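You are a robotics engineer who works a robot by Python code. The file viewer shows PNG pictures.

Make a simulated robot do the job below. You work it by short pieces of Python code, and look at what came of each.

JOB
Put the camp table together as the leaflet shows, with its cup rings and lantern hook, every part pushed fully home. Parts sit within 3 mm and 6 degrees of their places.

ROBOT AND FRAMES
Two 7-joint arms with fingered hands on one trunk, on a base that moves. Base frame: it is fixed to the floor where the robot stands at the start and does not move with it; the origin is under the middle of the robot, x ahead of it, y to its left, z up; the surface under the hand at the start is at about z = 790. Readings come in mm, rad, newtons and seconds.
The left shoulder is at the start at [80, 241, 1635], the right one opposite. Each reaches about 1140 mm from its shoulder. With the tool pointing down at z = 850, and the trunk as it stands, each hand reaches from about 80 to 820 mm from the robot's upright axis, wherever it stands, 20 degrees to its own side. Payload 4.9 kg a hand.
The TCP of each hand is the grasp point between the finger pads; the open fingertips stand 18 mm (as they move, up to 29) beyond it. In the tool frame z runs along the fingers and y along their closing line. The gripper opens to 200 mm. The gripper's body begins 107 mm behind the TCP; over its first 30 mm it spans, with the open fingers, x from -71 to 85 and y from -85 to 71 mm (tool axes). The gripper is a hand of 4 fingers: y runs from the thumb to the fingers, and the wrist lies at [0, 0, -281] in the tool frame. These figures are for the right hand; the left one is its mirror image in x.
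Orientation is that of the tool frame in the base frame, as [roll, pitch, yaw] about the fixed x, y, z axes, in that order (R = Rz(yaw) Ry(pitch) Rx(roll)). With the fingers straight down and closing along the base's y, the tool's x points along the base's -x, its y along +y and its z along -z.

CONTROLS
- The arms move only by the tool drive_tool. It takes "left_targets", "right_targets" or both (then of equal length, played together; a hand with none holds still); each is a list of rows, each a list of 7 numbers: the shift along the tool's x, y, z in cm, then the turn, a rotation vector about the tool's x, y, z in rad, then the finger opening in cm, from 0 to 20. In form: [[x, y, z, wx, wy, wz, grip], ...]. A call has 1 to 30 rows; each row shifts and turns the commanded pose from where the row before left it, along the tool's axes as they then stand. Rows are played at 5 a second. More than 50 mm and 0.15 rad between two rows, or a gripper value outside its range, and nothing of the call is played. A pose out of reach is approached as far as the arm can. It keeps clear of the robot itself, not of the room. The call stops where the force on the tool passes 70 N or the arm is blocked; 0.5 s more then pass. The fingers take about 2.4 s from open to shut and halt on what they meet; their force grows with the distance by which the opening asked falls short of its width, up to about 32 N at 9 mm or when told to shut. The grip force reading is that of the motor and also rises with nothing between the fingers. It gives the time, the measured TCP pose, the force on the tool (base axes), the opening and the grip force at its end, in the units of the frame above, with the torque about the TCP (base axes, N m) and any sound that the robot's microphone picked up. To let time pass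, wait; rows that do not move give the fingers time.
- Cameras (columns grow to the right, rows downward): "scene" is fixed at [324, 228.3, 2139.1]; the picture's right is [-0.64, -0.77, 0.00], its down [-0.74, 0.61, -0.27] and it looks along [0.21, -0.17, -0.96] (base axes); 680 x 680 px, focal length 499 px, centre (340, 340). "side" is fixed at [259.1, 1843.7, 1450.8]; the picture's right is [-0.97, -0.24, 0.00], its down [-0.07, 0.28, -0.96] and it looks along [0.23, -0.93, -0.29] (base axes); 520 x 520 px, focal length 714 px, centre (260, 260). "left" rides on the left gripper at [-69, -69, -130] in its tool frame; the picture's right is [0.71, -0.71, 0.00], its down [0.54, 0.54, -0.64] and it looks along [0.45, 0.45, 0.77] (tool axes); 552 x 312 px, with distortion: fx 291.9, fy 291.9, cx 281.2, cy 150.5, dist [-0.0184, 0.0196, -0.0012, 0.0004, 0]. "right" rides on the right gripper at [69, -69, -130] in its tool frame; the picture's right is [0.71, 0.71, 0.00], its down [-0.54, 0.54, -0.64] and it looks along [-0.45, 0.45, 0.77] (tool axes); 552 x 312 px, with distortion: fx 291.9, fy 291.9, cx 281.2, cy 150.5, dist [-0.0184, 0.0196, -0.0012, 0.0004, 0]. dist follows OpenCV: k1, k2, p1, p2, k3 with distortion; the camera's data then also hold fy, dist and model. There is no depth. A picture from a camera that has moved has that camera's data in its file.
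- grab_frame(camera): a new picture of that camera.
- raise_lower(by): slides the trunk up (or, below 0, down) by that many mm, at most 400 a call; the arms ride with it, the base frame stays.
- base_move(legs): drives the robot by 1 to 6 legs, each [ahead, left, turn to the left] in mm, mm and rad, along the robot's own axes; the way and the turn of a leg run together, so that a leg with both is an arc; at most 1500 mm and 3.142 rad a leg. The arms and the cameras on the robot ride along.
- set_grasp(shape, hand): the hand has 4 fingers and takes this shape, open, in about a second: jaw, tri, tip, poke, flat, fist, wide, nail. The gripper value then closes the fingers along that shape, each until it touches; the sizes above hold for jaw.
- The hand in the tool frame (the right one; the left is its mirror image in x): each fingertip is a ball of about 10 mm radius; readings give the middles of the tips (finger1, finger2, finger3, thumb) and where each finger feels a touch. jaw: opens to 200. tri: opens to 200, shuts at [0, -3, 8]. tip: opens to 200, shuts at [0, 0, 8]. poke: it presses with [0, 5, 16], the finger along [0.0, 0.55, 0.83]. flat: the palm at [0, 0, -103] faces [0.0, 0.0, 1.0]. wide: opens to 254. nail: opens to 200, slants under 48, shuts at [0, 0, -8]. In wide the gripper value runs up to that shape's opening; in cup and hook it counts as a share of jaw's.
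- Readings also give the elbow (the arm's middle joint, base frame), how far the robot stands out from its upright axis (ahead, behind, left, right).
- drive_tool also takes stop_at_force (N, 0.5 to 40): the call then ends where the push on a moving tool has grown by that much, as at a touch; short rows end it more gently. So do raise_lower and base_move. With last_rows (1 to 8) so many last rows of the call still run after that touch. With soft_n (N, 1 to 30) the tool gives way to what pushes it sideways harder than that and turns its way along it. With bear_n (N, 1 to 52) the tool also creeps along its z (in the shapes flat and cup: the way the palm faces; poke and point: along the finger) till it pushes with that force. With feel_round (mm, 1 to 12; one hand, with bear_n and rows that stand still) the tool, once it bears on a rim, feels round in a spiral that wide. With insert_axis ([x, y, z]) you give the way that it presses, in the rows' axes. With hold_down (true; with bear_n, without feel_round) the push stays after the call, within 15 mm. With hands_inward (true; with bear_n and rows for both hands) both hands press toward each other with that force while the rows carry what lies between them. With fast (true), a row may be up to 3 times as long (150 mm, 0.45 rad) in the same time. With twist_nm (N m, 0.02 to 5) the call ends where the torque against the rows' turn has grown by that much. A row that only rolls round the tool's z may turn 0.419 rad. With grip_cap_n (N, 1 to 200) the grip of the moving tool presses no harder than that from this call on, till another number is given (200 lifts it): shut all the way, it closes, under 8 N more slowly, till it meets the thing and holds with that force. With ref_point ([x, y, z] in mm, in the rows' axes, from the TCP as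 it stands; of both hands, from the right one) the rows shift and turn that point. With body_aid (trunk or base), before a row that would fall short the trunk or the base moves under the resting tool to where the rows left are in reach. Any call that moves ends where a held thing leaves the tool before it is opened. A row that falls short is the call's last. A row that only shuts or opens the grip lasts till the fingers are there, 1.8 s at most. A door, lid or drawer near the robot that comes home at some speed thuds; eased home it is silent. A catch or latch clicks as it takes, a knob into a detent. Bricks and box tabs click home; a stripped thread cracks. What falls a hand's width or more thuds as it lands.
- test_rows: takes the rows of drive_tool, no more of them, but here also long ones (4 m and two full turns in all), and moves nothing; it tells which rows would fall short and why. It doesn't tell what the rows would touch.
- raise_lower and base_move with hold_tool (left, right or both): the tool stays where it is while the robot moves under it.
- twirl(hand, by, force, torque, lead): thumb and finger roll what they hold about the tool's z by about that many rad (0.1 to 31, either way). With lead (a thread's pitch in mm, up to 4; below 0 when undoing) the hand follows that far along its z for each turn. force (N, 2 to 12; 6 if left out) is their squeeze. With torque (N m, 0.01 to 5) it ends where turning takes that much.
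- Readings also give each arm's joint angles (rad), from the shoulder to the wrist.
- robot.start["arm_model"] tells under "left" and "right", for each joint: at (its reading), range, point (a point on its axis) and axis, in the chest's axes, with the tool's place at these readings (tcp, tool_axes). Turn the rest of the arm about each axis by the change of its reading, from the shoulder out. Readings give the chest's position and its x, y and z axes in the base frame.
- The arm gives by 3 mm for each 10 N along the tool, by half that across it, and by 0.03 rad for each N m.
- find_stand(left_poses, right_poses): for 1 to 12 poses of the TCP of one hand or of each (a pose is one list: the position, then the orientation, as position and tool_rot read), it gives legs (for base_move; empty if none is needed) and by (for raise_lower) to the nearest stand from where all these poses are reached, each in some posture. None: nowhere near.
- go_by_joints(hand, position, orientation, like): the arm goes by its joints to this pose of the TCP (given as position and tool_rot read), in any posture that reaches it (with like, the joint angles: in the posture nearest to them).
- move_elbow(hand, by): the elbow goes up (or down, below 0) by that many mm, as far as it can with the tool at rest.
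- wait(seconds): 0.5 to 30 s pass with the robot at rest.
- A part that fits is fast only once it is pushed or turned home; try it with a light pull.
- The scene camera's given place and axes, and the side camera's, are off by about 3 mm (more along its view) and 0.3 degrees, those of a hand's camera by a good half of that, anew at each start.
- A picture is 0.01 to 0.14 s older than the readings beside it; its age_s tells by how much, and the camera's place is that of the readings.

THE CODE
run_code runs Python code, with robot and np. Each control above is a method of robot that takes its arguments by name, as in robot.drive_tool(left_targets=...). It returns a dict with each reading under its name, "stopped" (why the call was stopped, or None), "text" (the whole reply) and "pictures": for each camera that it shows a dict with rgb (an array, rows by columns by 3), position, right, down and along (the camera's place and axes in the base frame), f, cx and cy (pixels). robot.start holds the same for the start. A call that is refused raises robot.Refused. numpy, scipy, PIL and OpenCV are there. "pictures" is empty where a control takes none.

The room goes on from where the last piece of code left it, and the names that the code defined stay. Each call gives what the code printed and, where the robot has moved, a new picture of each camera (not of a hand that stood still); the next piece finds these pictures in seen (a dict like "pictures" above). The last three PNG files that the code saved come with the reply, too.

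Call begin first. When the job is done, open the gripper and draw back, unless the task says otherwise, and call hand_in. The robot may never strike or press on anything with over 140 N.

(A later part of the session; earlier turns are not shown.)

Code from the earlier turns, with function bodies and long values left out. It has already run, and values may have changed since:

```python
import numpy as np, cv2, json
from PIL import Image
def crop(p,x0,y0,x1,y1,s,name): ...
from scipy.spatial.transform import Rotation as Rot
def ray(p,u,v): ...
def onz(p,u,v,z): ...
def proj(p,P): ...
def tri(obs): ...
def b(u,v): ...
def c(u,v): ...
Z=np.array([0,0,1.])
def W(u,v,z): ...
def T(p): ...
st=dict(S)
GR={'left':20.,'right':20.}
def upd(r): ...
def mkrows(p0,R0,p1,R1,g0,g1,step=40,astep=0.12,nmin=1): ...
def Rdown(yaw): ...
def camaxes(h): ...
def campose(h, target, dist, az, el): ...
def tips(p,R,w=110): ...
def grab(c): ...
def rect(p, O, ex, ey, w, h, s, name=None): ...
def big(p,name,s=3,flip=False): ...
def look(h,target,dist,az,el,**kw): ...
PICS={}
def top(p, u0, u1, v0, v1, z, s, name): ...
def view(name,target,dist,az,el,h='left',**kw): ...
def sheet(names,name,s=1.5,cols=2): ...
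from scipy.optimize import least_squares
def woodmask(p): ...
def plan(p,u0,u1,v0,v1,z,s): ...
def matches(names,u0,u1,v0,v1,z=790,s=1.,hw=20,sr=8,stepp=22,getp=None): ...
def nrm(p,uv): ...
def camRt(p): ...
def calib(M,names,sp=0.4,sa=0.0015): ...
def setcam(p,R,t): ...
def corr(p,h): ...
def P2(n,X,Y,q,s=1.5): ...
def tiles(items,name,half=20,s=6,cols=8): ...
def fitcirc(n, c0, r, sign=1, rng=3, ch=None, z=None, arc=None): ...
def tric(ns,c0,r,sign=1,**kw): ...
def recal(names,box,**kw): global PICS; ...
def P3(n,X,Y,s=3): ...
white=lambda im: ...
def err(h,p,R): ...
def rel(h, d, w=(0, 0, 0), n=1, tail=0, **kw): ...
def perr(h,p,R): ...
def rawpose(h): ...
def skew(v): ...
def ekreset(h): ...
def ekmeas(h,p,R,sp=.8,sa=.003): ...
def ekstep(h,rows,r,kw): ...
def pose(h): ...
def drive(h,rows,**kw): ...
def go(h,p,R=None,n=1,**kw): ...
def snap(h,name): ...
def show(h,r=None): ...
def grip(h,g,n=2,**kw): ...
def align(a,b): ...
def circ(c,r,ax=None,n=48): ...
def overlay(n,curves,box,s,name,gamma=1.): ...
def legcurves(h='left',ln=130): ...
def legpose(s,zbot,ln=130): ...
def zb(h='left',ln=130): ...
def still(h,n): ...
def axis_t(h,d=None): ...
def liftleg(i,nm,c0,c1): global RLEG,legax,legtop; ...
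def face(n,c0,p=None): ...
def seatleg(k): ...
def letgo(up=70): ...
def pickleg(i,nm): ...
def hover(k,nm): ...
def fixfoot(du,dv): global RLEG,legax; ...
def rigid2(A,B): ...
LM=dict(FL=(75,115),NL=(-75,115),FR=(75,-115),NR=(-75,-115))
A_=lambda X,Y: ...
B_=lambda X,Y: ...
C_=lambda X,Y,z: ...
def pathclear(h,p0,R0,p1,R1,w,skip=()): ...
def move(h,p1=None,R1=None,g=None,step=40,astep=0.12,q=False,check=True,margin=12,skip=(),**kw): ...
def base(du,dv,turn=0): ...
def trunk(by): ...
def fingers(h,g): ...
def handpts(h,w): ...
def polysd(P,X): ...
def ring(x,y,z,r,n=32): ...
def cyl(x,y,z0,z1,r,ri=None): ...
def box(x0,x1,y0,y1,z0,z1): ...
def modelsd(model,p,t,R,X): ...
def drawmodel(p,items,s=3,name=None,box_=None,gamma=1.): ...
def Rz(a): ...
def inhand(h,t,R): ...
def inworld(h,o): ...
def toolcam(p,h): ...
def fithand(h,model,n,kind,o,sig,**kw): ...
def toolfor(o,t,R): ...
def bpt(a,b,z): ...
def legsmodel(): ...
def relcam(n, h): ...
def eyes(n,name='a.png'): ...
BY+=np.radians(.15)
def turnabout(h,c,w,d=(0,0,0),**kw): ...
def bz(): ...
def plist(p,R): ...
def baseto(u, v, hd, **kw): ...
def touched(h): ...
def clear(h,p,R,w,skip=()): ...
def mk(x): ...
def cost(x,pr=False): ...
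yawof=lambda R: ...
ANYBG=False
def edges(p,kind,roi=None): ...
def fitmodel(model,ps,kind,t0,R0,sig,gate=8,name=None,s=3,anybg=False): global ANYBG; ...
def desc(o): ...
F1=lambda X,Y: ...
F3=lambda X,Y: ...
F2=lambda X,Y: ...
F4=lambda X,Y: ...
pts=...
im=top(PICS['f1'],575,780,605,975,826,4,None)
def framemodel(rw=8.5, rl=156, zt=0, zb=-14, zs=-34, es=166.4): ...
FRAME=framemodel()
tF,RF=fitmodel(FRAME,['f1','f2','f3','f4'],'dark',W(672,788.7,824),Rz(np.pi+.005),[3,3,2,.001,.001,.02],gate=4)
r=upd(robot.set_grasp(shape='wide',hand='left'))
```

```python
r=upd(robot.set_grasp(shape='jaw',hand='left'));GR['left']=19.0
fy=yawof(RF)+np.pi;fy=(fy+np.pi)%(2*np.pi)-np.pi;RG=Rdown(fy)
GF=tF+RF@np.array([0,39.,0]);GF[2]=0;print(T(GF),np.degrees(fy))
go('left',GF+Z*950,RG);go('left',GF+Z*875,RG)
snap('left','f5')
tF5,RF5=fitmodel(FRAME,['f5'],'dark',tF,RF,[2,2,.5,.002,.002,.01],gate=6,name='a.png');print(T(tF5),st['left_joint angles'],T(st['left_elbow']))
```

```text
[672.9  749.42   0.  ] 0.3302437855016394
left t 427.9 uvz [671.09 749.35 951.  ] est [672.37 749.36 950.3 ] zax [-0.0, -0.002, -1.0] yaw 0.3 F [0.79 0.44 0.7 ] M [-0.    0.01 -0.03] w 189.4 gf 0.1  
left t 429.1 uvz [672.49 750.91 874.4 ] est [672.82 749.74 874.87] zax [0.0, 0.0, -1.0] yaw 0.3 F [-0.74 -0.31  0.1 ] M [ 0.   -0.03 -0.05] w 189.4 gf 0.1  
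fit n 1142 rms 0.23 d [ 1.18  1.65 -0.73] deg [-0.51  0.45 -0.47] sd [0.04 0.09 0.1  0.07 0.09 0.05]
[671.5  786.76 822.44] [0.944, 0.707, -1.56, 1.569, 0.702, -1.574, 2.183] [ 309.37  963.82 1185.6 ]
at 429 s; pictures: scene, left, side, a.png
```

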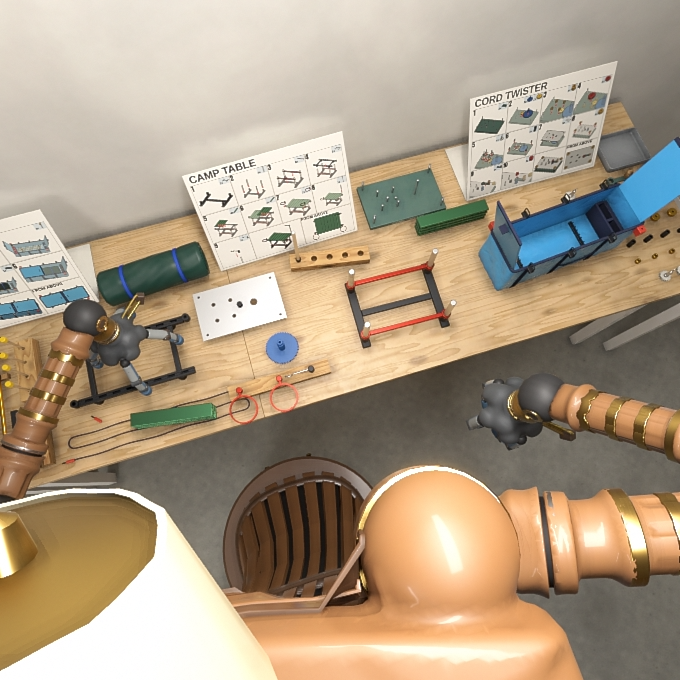

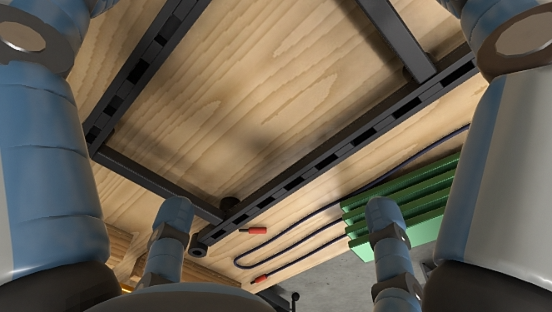

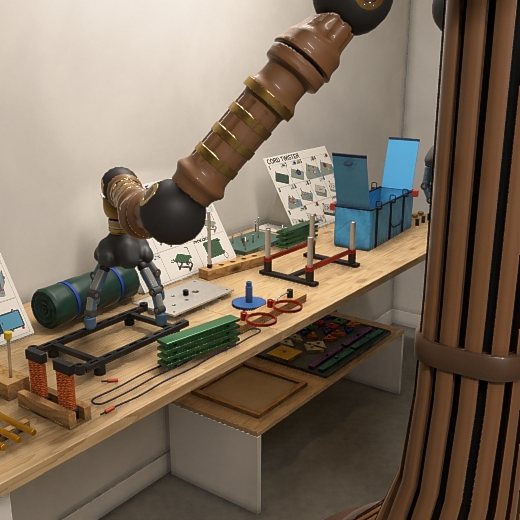

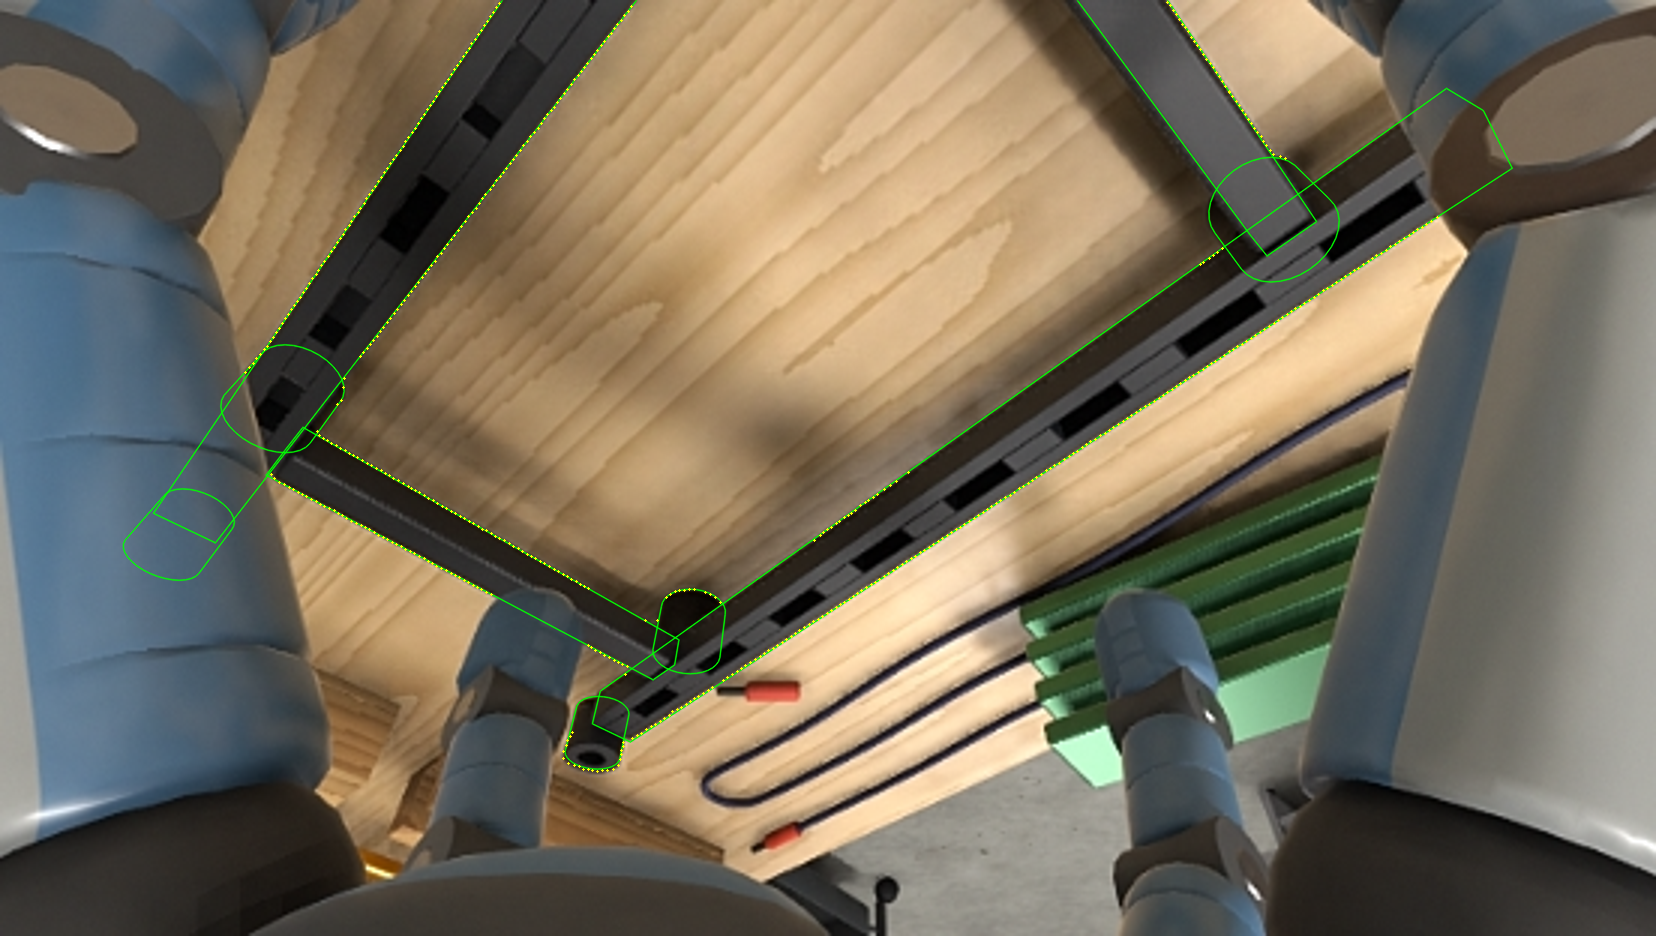

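```python
GF=W(672.3,748.7,0)
r=go('left',GF+Z*824.5,RG,step=8,stop_at_force=4)
assert not r['stopped']
snap('left','f6')
HF0=fithand('left',FRAME,'f6','dark',inhand('left',tF,RF),[2,2,1,.01,.01,.01],gate=8)
t_,R_=inworld('left',HF0);print(T(t_),np.degrees(Rot.from_matrix(R_@RF.T).as_rotvec()))
r=grip('left',0,4,grip_cap_n=25)
snap('left','f7')
HF1=fithand('left',FRAME,'f7','dark',HF0,[2,2,1,.01,.01,.02],gate=8)
p,R=pose('left');move('left',p+Z*15,RG,step=5,check=False)
upd(robot.wait(seconds=1));show('left')
snap('left','f8')
HF=fithand('left',FRAME,'f8','dark',HF1,[2,2,1,.02,.02,.02],gate=8,name='a.png')
```

```text
left t 431.5 uvz [672.75 748.74 823.7 ] est [672.4  748.72 824.35] zax [0.0, 0.0, -1.0] yaw 0.3 F [ 0.26 -0.11 -1.  ] M [ 0.01 -0.03  0.02] w 189.4 gf 0.0  
fit n 1021 rms 0.44 d [ 1.62  1.03 -1.01] deg [-0.46  0.17 -0.5 ] sd [0.07 0.   0.11 0.05 0.11 0.05]
[671.06 787.38 822.16] [ 0.36 -0.33 -0.5 ]
left t 434.0 uvz [672.83 748.56 823.9 ] est [672.4  748.72 824.35] zax [0.0, 0.0, -1.0] yaw 0.3 F [ 0.7  0.4 -0.1] M [ 0.02 -0.    0.04] w 164.6 gf 0.0  
     > left_mean force: [-0.18, -0.16, 0.1]
     tips [[-94.6, 0.1, 7.5], [-0.7, 80.7, 8.8], [97.6, 0.2, 8.5], [0.1, -93.3, 7.8]]
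fit n 1006 rms 0.41 d [ 0.32 -1.55  0.03] deg [ 0.09 -0.01 -0.03] sd [0.04 0.06 0.1  0.06 0.09 0.05]
left t 435.8 uvz [672.61 746.74 838.9 ] est [672.46 748.36 839.28] zax [0.0, -0.0, -1.0] yaw 0.3 F [-0.09 -0.04 -0.4 ] M [-0.02 -0.01 -0.02] w 154.8 gf 0.1  
left t 436.9 uvz [672.71 746.78 838.8 ] est [672.46 748.36 839.28] zax [0.0, -0.0, -1.0] yaw 0.3 F [0.07 0.35 0.6 ] M [-0.    0.01  0.  ] w 145.5 gf 0.0  
     > left_mean force: [0.26, 0.08, -0.01]
fit n 1025 rms 0.29 d [ -0.22   0.05 -13.85] deg [0.13 0.33 0.01] sd [0.03 0.06 0.1  0.06 0.1  0.05]
at 437 s; pictures: scene, left, side, a.png
```

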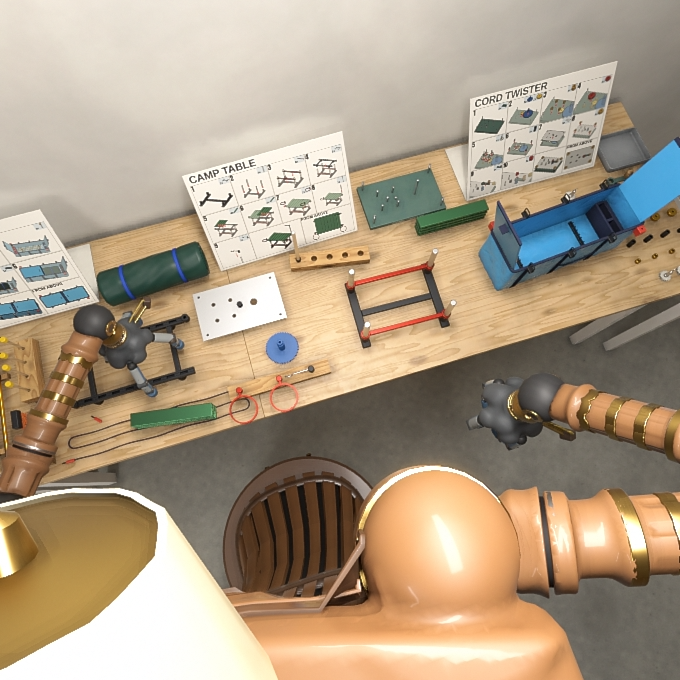

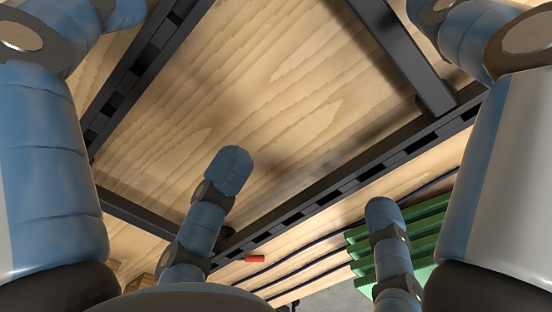

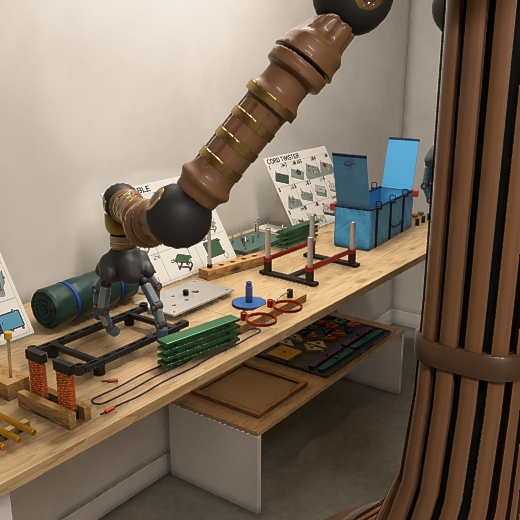

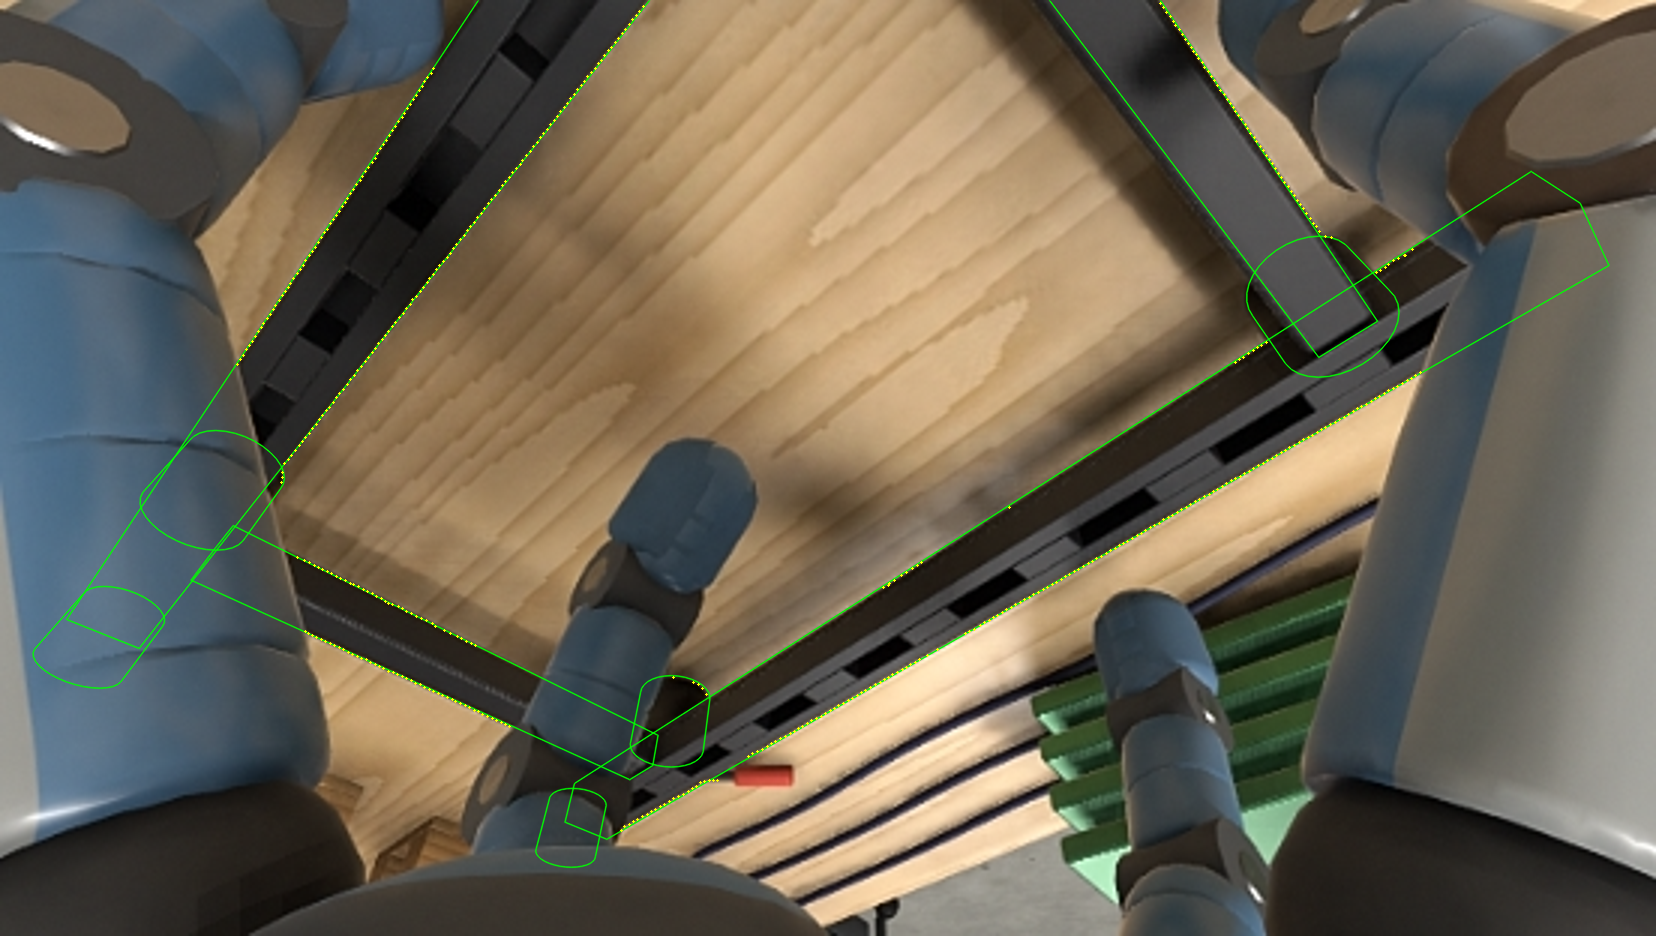

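```python
fingers('left',19)
GF=W(672.0,749.3,0)
r=go('left',GF+Z*824.5,RG,step=5,stop_at_force=4,check=False)
assert not r['stopped']
GR['left']=0
for i in range(5):
    r=drive('left',still('left',8),grip_cap_n=25);print(st['time'],st['left_fingertips'],st['left_finger_force'],touched('left'))
    if st['left_finger_force']>15: break
show('left')
```

```text
left t 441.7 uvz [670.82 751.3  824.5 ] est [672.  749.3 824.5] zax [0.0, -0.0, -1.0] yaw 0.3 F [ 0.22 -0.02 -0.5 ] M [-0.04 -0.04  0.02] w 190.8 gf 0.1  
445.2 [[-92.3, -0.4, 7.4], [0.1, 58.2, 8.9], [94.9, 0.0, 8.3], [-1.0, -91.9, 8.5]] 0.1 []
447.4 [[-92.3, -0.4, 7.4], [0.5, 27.2, 8.2], [94.9, 0.0, 8.3], [-1.0, -91.9, 8.5]] 0.2 []
449.6 [[-88.1, 8.1, 7.6], [-0.2, -18.9, -12.7], [92.8, 8.7, 7.3], [0.4, -76.0, 8.3]] 24.9 ['left_touch: [[-82.2, 7.5, 7.9], -, [86.5, 8.2, 8.2], [0.5, -69.4, 7.8]]']
left t 449.6 uvz [671.74 750.38 825.3 ] est [671.98 749.45 824.64] zax [0.0, 0.0, -1.0] yaw 0.3 F [ 0.09  0.04 -0.5 ] M [0.07 0.02 0.  ] w 119.4 gf 24.9  
     > left_mean force: [-0.03, 0.1, 0.12]
     > left_touch: [[-82.2, 7.5, 7.9], -, [86.5, 8.2, 8.2], [0.5, -69.4, 7.8]]
at 450 s; pictures: scene, left, side
```

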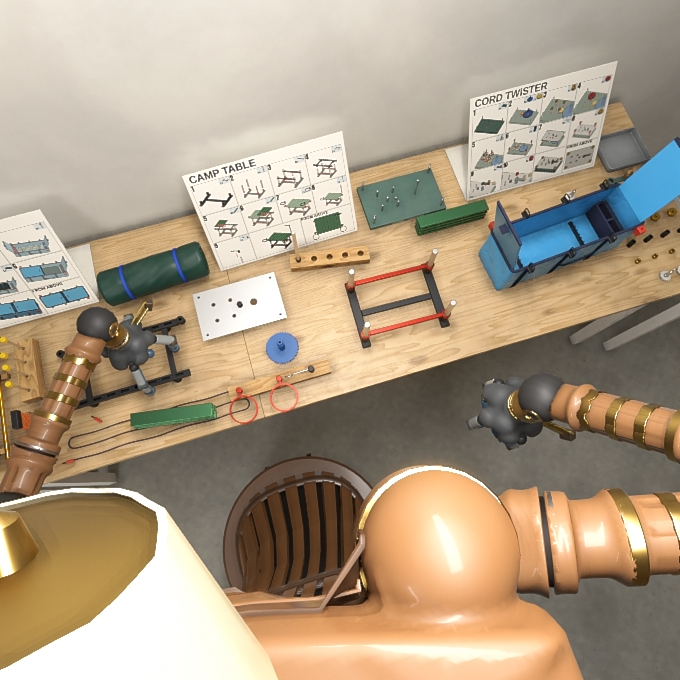

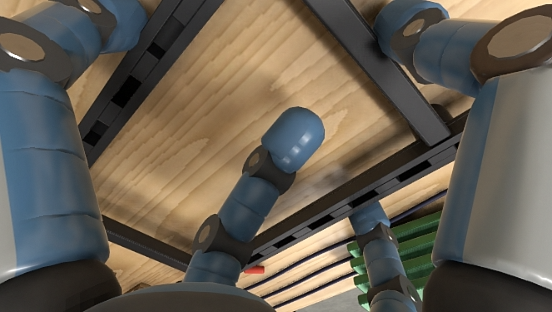

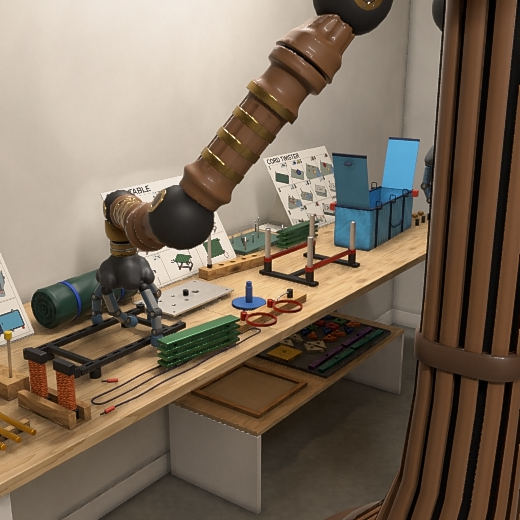

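```python
upd(robot.wait(seconds=1));snap('left','f9')
o=(HF1[0]+np.array([1.5,12,0]),HF1[1])
HF1=fithand('left',FRAME,'f9','dark',o,[3,4,1,.01,.01,.03],gate=10);print(HF1[0],st['left_fingertips'])
t_,R_=inworld('left',HF1);print(T(t_),np.degrees(Rot.from_matrix(R_@RF.T).as_rotvec()))
p,R=pose('left');move('left',p+Z*15,RG,step=5,check=False)
upd(robot.wait(seconds=1));show('left')
snap('left','f10')
HF=fithand('left',FRAME,'f10','dark',HF1,[2,2,1,.02,.02,.02],gate=8,name='a.png')
```

```text
fit n 862 rms 0.30 d [0.21 0.05 1.18] deg [0.64 0.2  0.23] sd [0.04 0.08 0.12 0.05 0.11 0.04]
[ 3.14 52.17  0.98] [[-88.1, 8.1, 7.6], [-0.2, -18.9, -12.7], [92.8, 8.7, 7.3], [0.4, -76.0, 8.3]]
[668.54 801.61 823.66] [-0.39 -0.23 -0.3 ]
left t 451.7 uvz [671.17 751.23 838.2 ] est [671.88 749.65 839.48] zax [-0.0, 0.0, -1.0] yaw 0.3 F [ 0.35 -0.07 -2.1 ] M [-0.08  0.05  0.02] w 119.0 gf 25.0  
     > left_touch: [[-82.1, 8.2, 7.9], -, [86.0, 8.0, 8.5], [0.8, -69.0, 7.9]]
left t 452.7 uvz [671.19 750.91 838.2 ] est [671.88 749.65 839.48] zax [-0.0, 0.0, -1.0] yaw 0.3 F [ 0.16  0.39 -2.3 ] M [-0.05 -0.02  0.  ] w 119.0 gf 24.8  
     > left_mean force: [0.07, 0.14, -1.55]
     > left_touch: [[-82.6, 8.3, 8.3], -, [86.2, 8.5, 8.5], [0.4, -68.7, 8.1]]
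fit n 1027 rms 0.34 d [-0.11 -0.31 -0.59] deg [ 0.54  0.09 -0.07] sd [0.04 0.06 0.1  0.05 0.1  0.04]
at 453 s; pictures: scene, left, side, a.png
```

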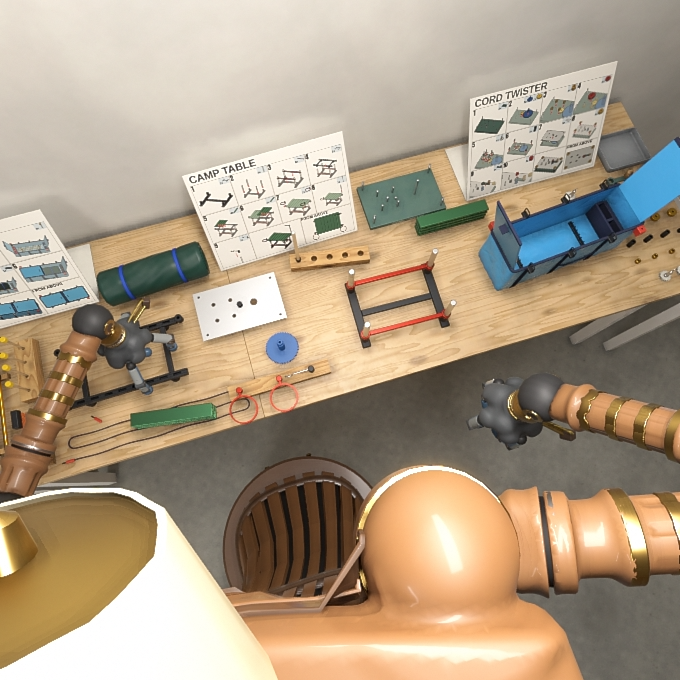

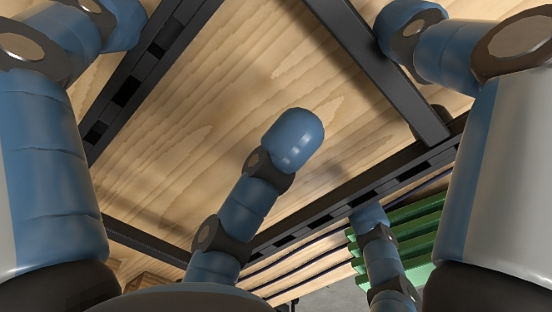

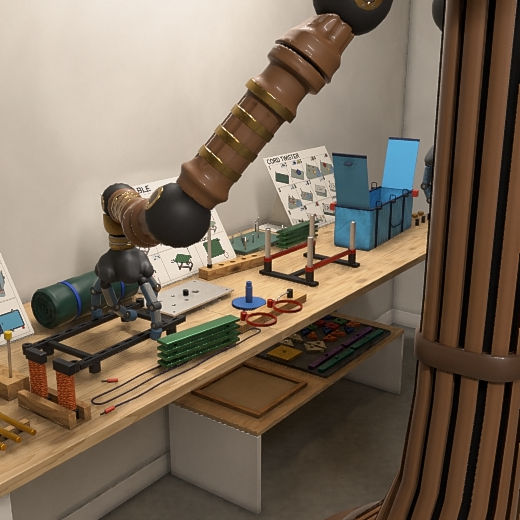

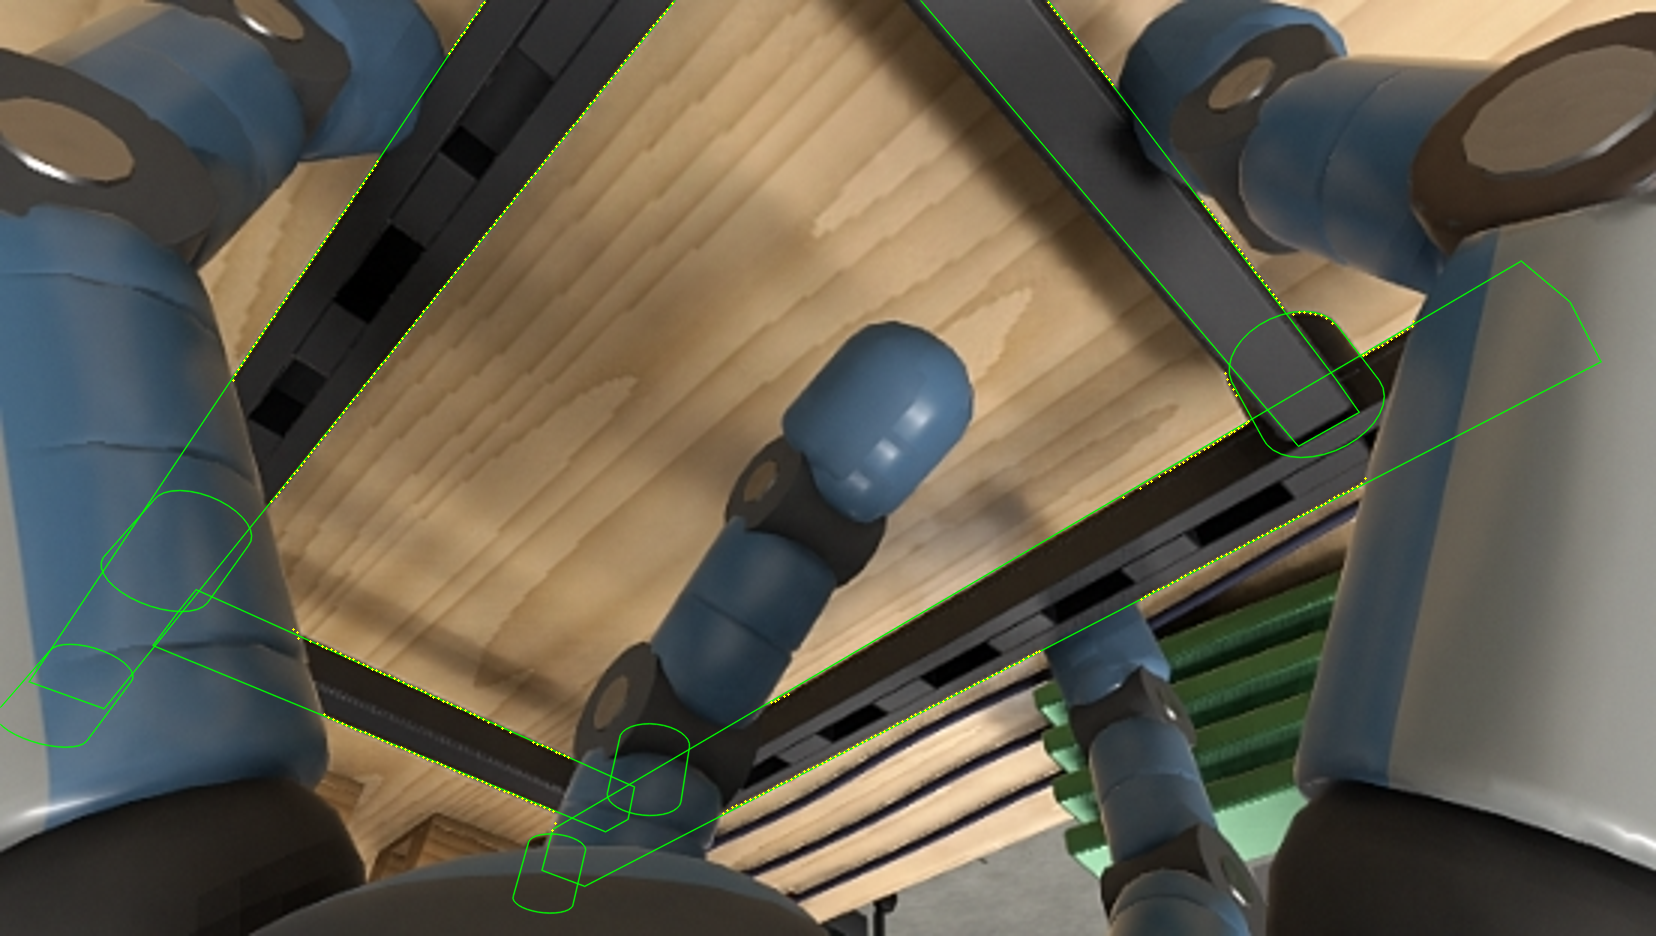

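```python
import inspect
_edges=edges
def edges(p,kind,roi=None):
    if kind!='dark': return _edges(p,kind)
    from scipy.ndimage import map_coordinates as mc
    a=cv2.resize(np.asarray(p['rgb']).astype(np.float32),None,fx=4,fy=4,interpolation=cv2.INTER_CUBIC).clip(0,255)
    r,g,b_=a[...,0],a[...,1],a[...,2]
    wood=(r>70)&(r-b_>.2*r)&(g>.66*r)&(g<.95*r)
    m=((a.max(2)<135)&(r-b_<14)&(b_-r<16)&(g-r<10))|((r<62)&(b_-r<12)&(g-r<8));val=r
    m=cv2.morphologyEx(m.astype(np.uint8),cv2.MORPH_OPEN,np.ones((5,5),np.uint8))
    sm=cv2.GaussianBlur(m.astype(np.float32),(0,0),3);gy,gx=np.gradient(sm)
    cs,_=cv2.findContours(m,cv2.RETR_LIST,cv2.CHAIN_APPROX_NONE)
    C=np.vstack([c_[::4,0] for c_ in cs]).astype(float);n=-np.stack([gx[C[:,1].astype(int),C[:,0].astype(int)],gy[C[:,1].astype(int),C[:,0].astype(int)]],1);n/=np.linalg.norm(n,axis=1)[:,None]+1e-9
    ts=np.arange(-7,11.);Q=C[:,None]+ts[None,:,None]*n[:,None]
    prof=mc(val,[Q[...,1],Q[...,0]],order=1);o=C+10*n
    ok=(prof[:,-1]-prof[:,0]>25)
    if not ANYBG: ok&=(mc(wood.astype(np.float32),[o[:,1],o[:,0]],order=1)>.9)
    dp=np.diff(prof,axis=1).clip(0)**2;off=(dp*(ts[:-1]+.5)).sum(1)/(dp.sum(1)+1e-9)
    return np.c_[((C+off[:,None]*n)[ok]+.5)/4-.5,n[ok]]
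def fm(d):
    rw,rl,zb,cw,ct,cb,zs,rs,es,et,eb,er=d
    m=[box(x-rw,x+rw,-rl,rl,zb,0) for x in(-75,75)]+[box(-67,67,y-cw,y+cw,cb,ct) for y in(-115,115)]
    return m+[cyl(x,y,zs,zb,rs) for x in(-75,75) for y in(-115,115)]+[cyl(x,y,eb,et,er) for x,y in((-75,es),(-75,-es),(75,-es))]
d0=np.array([8.5,156,-14,6,-1.8,-12.5,-34,12,166.4,4.5,-14,10])
views_=[(PICS[n],tF,RF) for n in('f1','f2','f3','f4','f5')]+[(toolcam(PICS[n],'left'),*o) for n,o in(('f6',HF0),('f9',HF1),('f10',HF))]
ANYBG=False;data=[]
for p,t,R in views_:
    t,R=fitmodel(FRAME,[p],'dark',t,R,[3,3,3,.02,.02,.02],gate=6)
    e=edges(p,'dark');dd=modelsd(FRAME,p,t,R,e[:,:2]);d2=modelsd(FRAME,p,t,R,e[:,:2]+.5*e[:,2:])
    data.append((p,t,R,e[(abs(dd)<2.5)&(d2-dd>.4),:2][::2]))
def res(x):
    m=fm(d0+x[:12]);out=[x[:12]/1.5*.4]
    for i,(p,t,R,X) in enumerate(data):
        q=x[12+6*i:18+6*i];out.append(modelsd(m,p,t+R@q[:3],R@Rot.from_rotvec(q[3:]/100).as_matrix(),X))
    return np.concatenate(out)
o=least_squares(res,np.zeros(12+6*len(data)),loss='soft_l1',f_scale=.4,max_nfev=15)
print(d0+o.x[:12],np.sqrt(np.mean(o.fun**2)))
FRAME=fm(d0+o.x[:12]);FD=d0+o.x[:12]
for i,(p,t,R,X) in enumerate(data):
    q=o.x[12+6*i:18+6*i];t=t+R@q[:3];R=R@Rot.from_rotvec(q[3:]/100).as_matrix()
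    if i<5: print(T(t),np.degrees(Rot.from_matrix(R@Rz(np.pi).T).as_rotvec()))
    else: print(t,np.degrees(Rot.from_matrix(RG@R@Rz(np.pi).T).as_rotvec()))
HF=(t,R)
```

```text
fit n 1550 rms 0.33 d [0.92 0.03 0.55] deg [ 0.06 -0.05 -0.07] sd [0.06 0.13 0.15 0.11 0.09 0.04]
fit n 1555 rms 0.45 d [-0.28  0.31  0.02] deg [-0.05  0.08 -0.02] sd [0.12 0.12 0.1  0.08 0.05 0.07]
fit n 1298 rms 0.42 d [-0.56  0.03  0.19] deg [ 0.21  0.38 -0.05] sd [0.11 0.1  0.15 0.06 0.21 0.03]
fit n 1233 rms 0.27 d [0.25 0.61 1.2 ] deg [ 0.14  0.29 -0.21] sd [0.12 0.15 0.16 0.14 0.27 0.03]
fit n 1068 rms 0.22 d [ 1.19  1.69 -0.73] deg [-0.53  0.44 -0.48] sd [0.04 0.1  0.11 0.07 0.09 0.05]
fit n 966 rms 0.42 d [-0.    0.02  0.05] deg [ 0.05 -0.01 -0.02] sd [0.06 0.06 0.11 0.05 0.11 0.  ]
fit n 840 rms 0.30 d [ 0.01  0.03 -0.07] deg [ 0.   -0.13  0.01] sd [0.04 0.09 0.12 0.06 0.11 0.05]
fit n 925 rms 0.35 d [-0.    0.   -0.11] deg [-0.01 -0.16  0.01] sd [0.04 0.07 0.12 0.05 0.11 0.04]
[  8.53 156.41 -13.3    6.52  -1.8  -12.16 -33.2   12.38 166.1    6.66 -13.04  10.27] 0.2572162364137621
[671.79 788.45 823.23] [-0.13  0.16  0.24]
[672.98 788.16 822.81] [-0.01  0.06  0.24]
[673.23 788.5  822.94] [-0.32 -0.15  0.25]
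[672.58 788.08 823.78] [-0.12  0.31  0.11]
[671.52 787.28 822.17] [ 0.16 -0.45 -0.07]
[ 1.1  39.18  2.4 ] [ 0.25 -0.17 -0.11]
[ 3.14 52.66  1.41] [-0.34  0.07  0.09]
[ 3.03 52.94  2.05] [-0.82  0.22  0.04]
at 453 s; pictures: none, as the robot has not moved
```

```python
move('left',W(660,760,960),RG,step=15,q=True)
move('left',W(610,800,1050),RG,step=20,q=True)
move('left',W(610,800,1050),Rdown(np.radians(-90)),astep=.08,q=True)
move('left',W(610,800,1050),Rdown(np.radians(-181.8)),astep=.08)
print(T(st['left_elbow']),st['left_joint angles'])
snap('left','f11');HF=fithand('left',FRAME,'f11','dark',HF,[2,2,1,.02,.02,.02],gate=5,anybg=False)
baseto(40,-100,0);show('left')
```

```text
left t 465.7 uvz [ 610.4   800.39 1050.5 ] est [ 610.  800. 1050.] zax [0.0, 0.0, -1.0] yaw 178.2 F [ 0.81  0.66 -1.4 ] M [0.1  0.01 0.03] w 118.1 gf 24.7  
     > left_touch: [[-81.5, 5.9, 7.4], -, [86.0, 5.6, 7.8], [0.3, -68.1, 8.2]]
[ 361.   1114.61 1441.7 ] [1.051, 1.412, -1.916, 1.998, 1.278, -1.328, -0.604]
fit n 608 rms 0.32 d [ 0.06 -1.61  0.03] deg [0.7  0.43 0.18] sd [0.04 0.05 0.18 0.07 0.15 0.04]
base uv [  34.13 -106.26] 1.1459155902616476 None
left t 469.7 uvz [ 611.46  192.78 1049.9 ] est [ 611.46  192.78 1049.9 ] zax [-0.004, -0.004, -1.0] yaw 178.9 F [-0.62  0.18 -1.2 ] M [ 0.06 -0.01 -0.01] w 118.2 gf 25.0  
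     > left_touch: [[-82.6, 5.3, 7.9], -, [86.4, 5.9, 8.2], [0.2, -68.0, 8.2]]
at 470 s; pictures: scene, right, left, side
```

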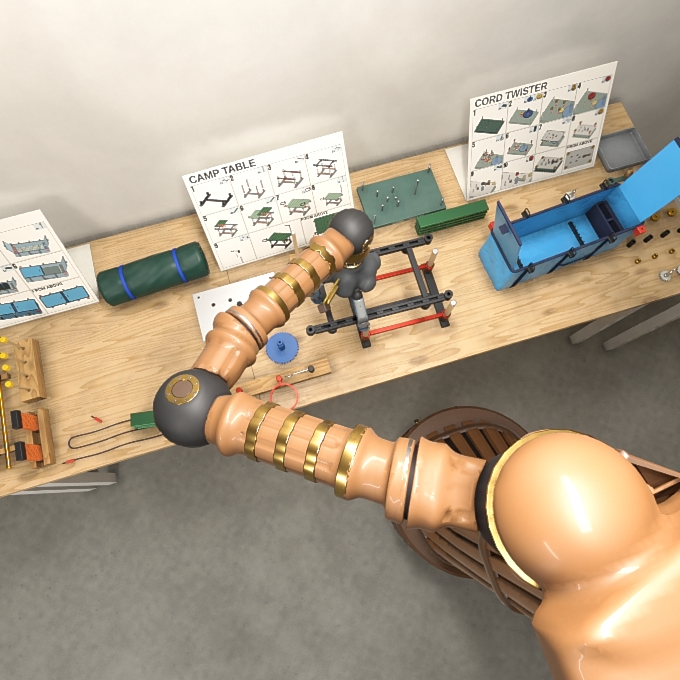

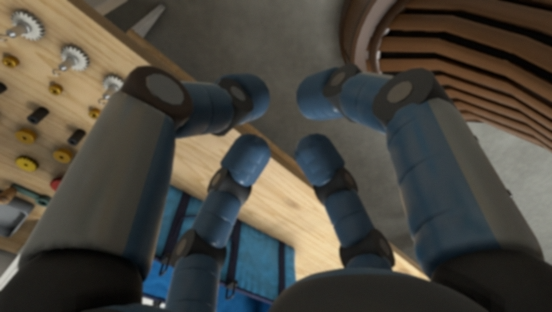

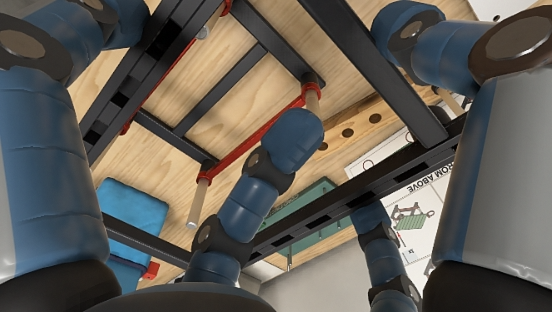

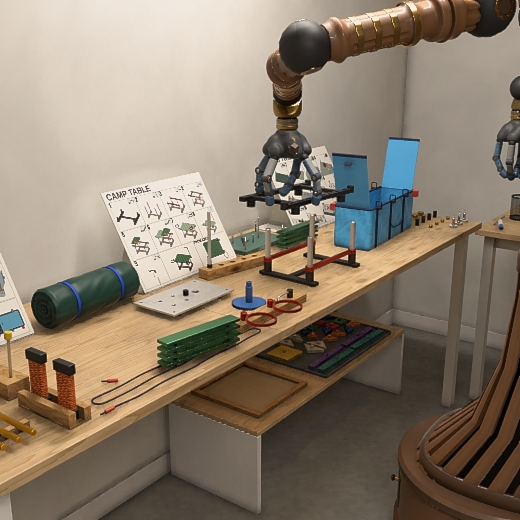

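```python
def bm(d):
    fl,fw,fh,cw,cb,ct,rs=d
    return [box(-fl,fl,y-fw,y+fw,0,fh) for y in(-115,115)]+[box(-cw,cw,-106,106,cb,ct)]+[cyl(x,y,fh,45,rs) for x,y in LM.values()]
d0=np.array([92,10.5,14,7,1,12,12.2]);BASE=bm(d0);data=[]
for n in('b1','b3','b4','b5','b6','b7','b8'):
    p=PICS[n];t,R=fitmodel(BASE,[p],'dark',W(619.5,46.7,790),Rz(np.radians(-2.6)),[3,3,1,.005,.005,.02],gate=6)
    e=edges(p,'dark');dd=modelsd(BASE,p,t,R,e[:,:2]);d2=modelsd(BASE,p,t,R,e[:,:2]+.5*e[:,2:])
    data.append((p,t,R,e[(abs(dd)<2.5)&(d2-dd>.4),:2][::2]))
def res(x):
    m=bm(d0+x[:7]);out=[x[:7]/1.5*.4]
    for i,(p,t,R,X) in enumerate(data):
        q=x[7+6*i:13+6*i];out.append(modelsd(m,p,t+R@q[:3],R@Rot.from_rotvec(q[3:]/100).as_matrix(),X));out.append(q*[0,0,.5,1,1,0])
    return np.concatenate(out)
o=least_squares(res,np.zeros(7+6*len(data)),loss='soft_l1',f_scale=.4,max_nfev=15)
print(d0+o.x[:7],np.sqrt(np.mean(o.fun**2)));BASE=bm(d0+o.x[:7])
go('left',*toolfor(HF,bpt(0,0,1020),Rz(BY)),step=20)
go('left',*toolfor(HF,bpt(0,0,992),Rz(BY)),step=10)
snap('left','f12');HF=fithand('left',FRAME,'f12','dark',HF,[2,2,1,.02,.02,.02],gate=5)
q=relcam('f12','left')
tB,RBs=fitmodel(BASE,[q],'dark',bpt(0,0,790),Rz(BY),[3,3,.5,.003,.003,.02],gate=4)
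LEGS2=[cyl(a,b,57,145,8) for a,b in LM.values()]
drawmodel(q,[(FRAME,*inworld('left',HF)),(BASE+LEGS2,tB,RBs)],3,'a.png',gamma=.7);
```

```text
fit n 607 rms 0.78 d [-1.3  -0.02  0.26] deg [ 0.    0.41 -0.06] sd [0.22 0.16 0.36 0.26 0.39 0.09]
fit n 737 rms 0.89 d [-0.12  0.06  0.05] deg [ 0.12 -0.4  -0.01] sd [0.21 0.14 0.39 0.24 0.28 0.08]
fit n 758 rms 0.67 d [ 1.07 -3.8  15.95] deg [-5.12 -0.75 -0.08] sd [0.18 0.19 0.69 0.22 0.28 0.08]
fit n 661 rms 0.86 d [-0.47 -1.03  1.94] deg [-0.09  0.37  0.04] sd [0.22 0.17 0.55 0.22 0.3  0.12]
fit n 902 rms 0.77 d [ 0.45  0.02 -0.22] deg [-0.11 -0.01  0.01] sd [0.16 0.12 0.23 0.19 0.16 0.07]
fit n 659 rms 0.75 d [-0.38  1.33  3.78] deg [0.92 0.24 0.01] sd [0.23 0.15 0.61 0.24 0.25 0.09]
fit n 776 rms 0.77 d [ 0.34  3.8  14.3 ] deg [ 4.67 -0.04  0.02] sd [0.18 0.17 0.55 0.17 0.21 0.07]
[98.27 11.86 10.34  8.92  3.51 11.59 11.22] 0.3731291525133933
left t 471.5 uvz [ 620.95   98.   1020.5 ] est [ 619.87   98.47 1020.51] zax [0.008, -0.027, -1.0] yaw 178.3 F [-0.02 -0.22 -1.3 ] M [ 0.11 -0.02  0.  ] w 118.2 gf 24.9  
     > left_touch: [[-81.8, 6.4, 8.2], -, [86.7, 6.0, 8.2], [0.8, -67.6, 7.8]]
left t 473.1 uvz [619.51  97.83 993.  ] est [619.25  98.53 992.65] zax [0.009, -0.027, -1.0] yaw 178.3 F [ 0.51 -0.44 -1.  ] M [0.1  0.05 0.04] w 118.2 gf 25.3  
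     > left_touch: [[-82.1, 6.4, 7.6], -, [85.9, 6.1, 8.2], [-0.4, -67.7, 8.5]]
fit n 660 rms 0.31 d [-0.07 -0.21 -0.41] deg [-0.21 -0.08 -0.08] sd [0.04 0.06 0.18 0.06 0.14 0.04]
fit n 412 rms 0.16 d [-0.33  0.66  3.04] deg [-0.1  -0.04 -0.2 ] sd [0.18 0.32 0.7  0.28 0.17 0.11]
at 473 s; pictures: scene, left, side, a.png
```

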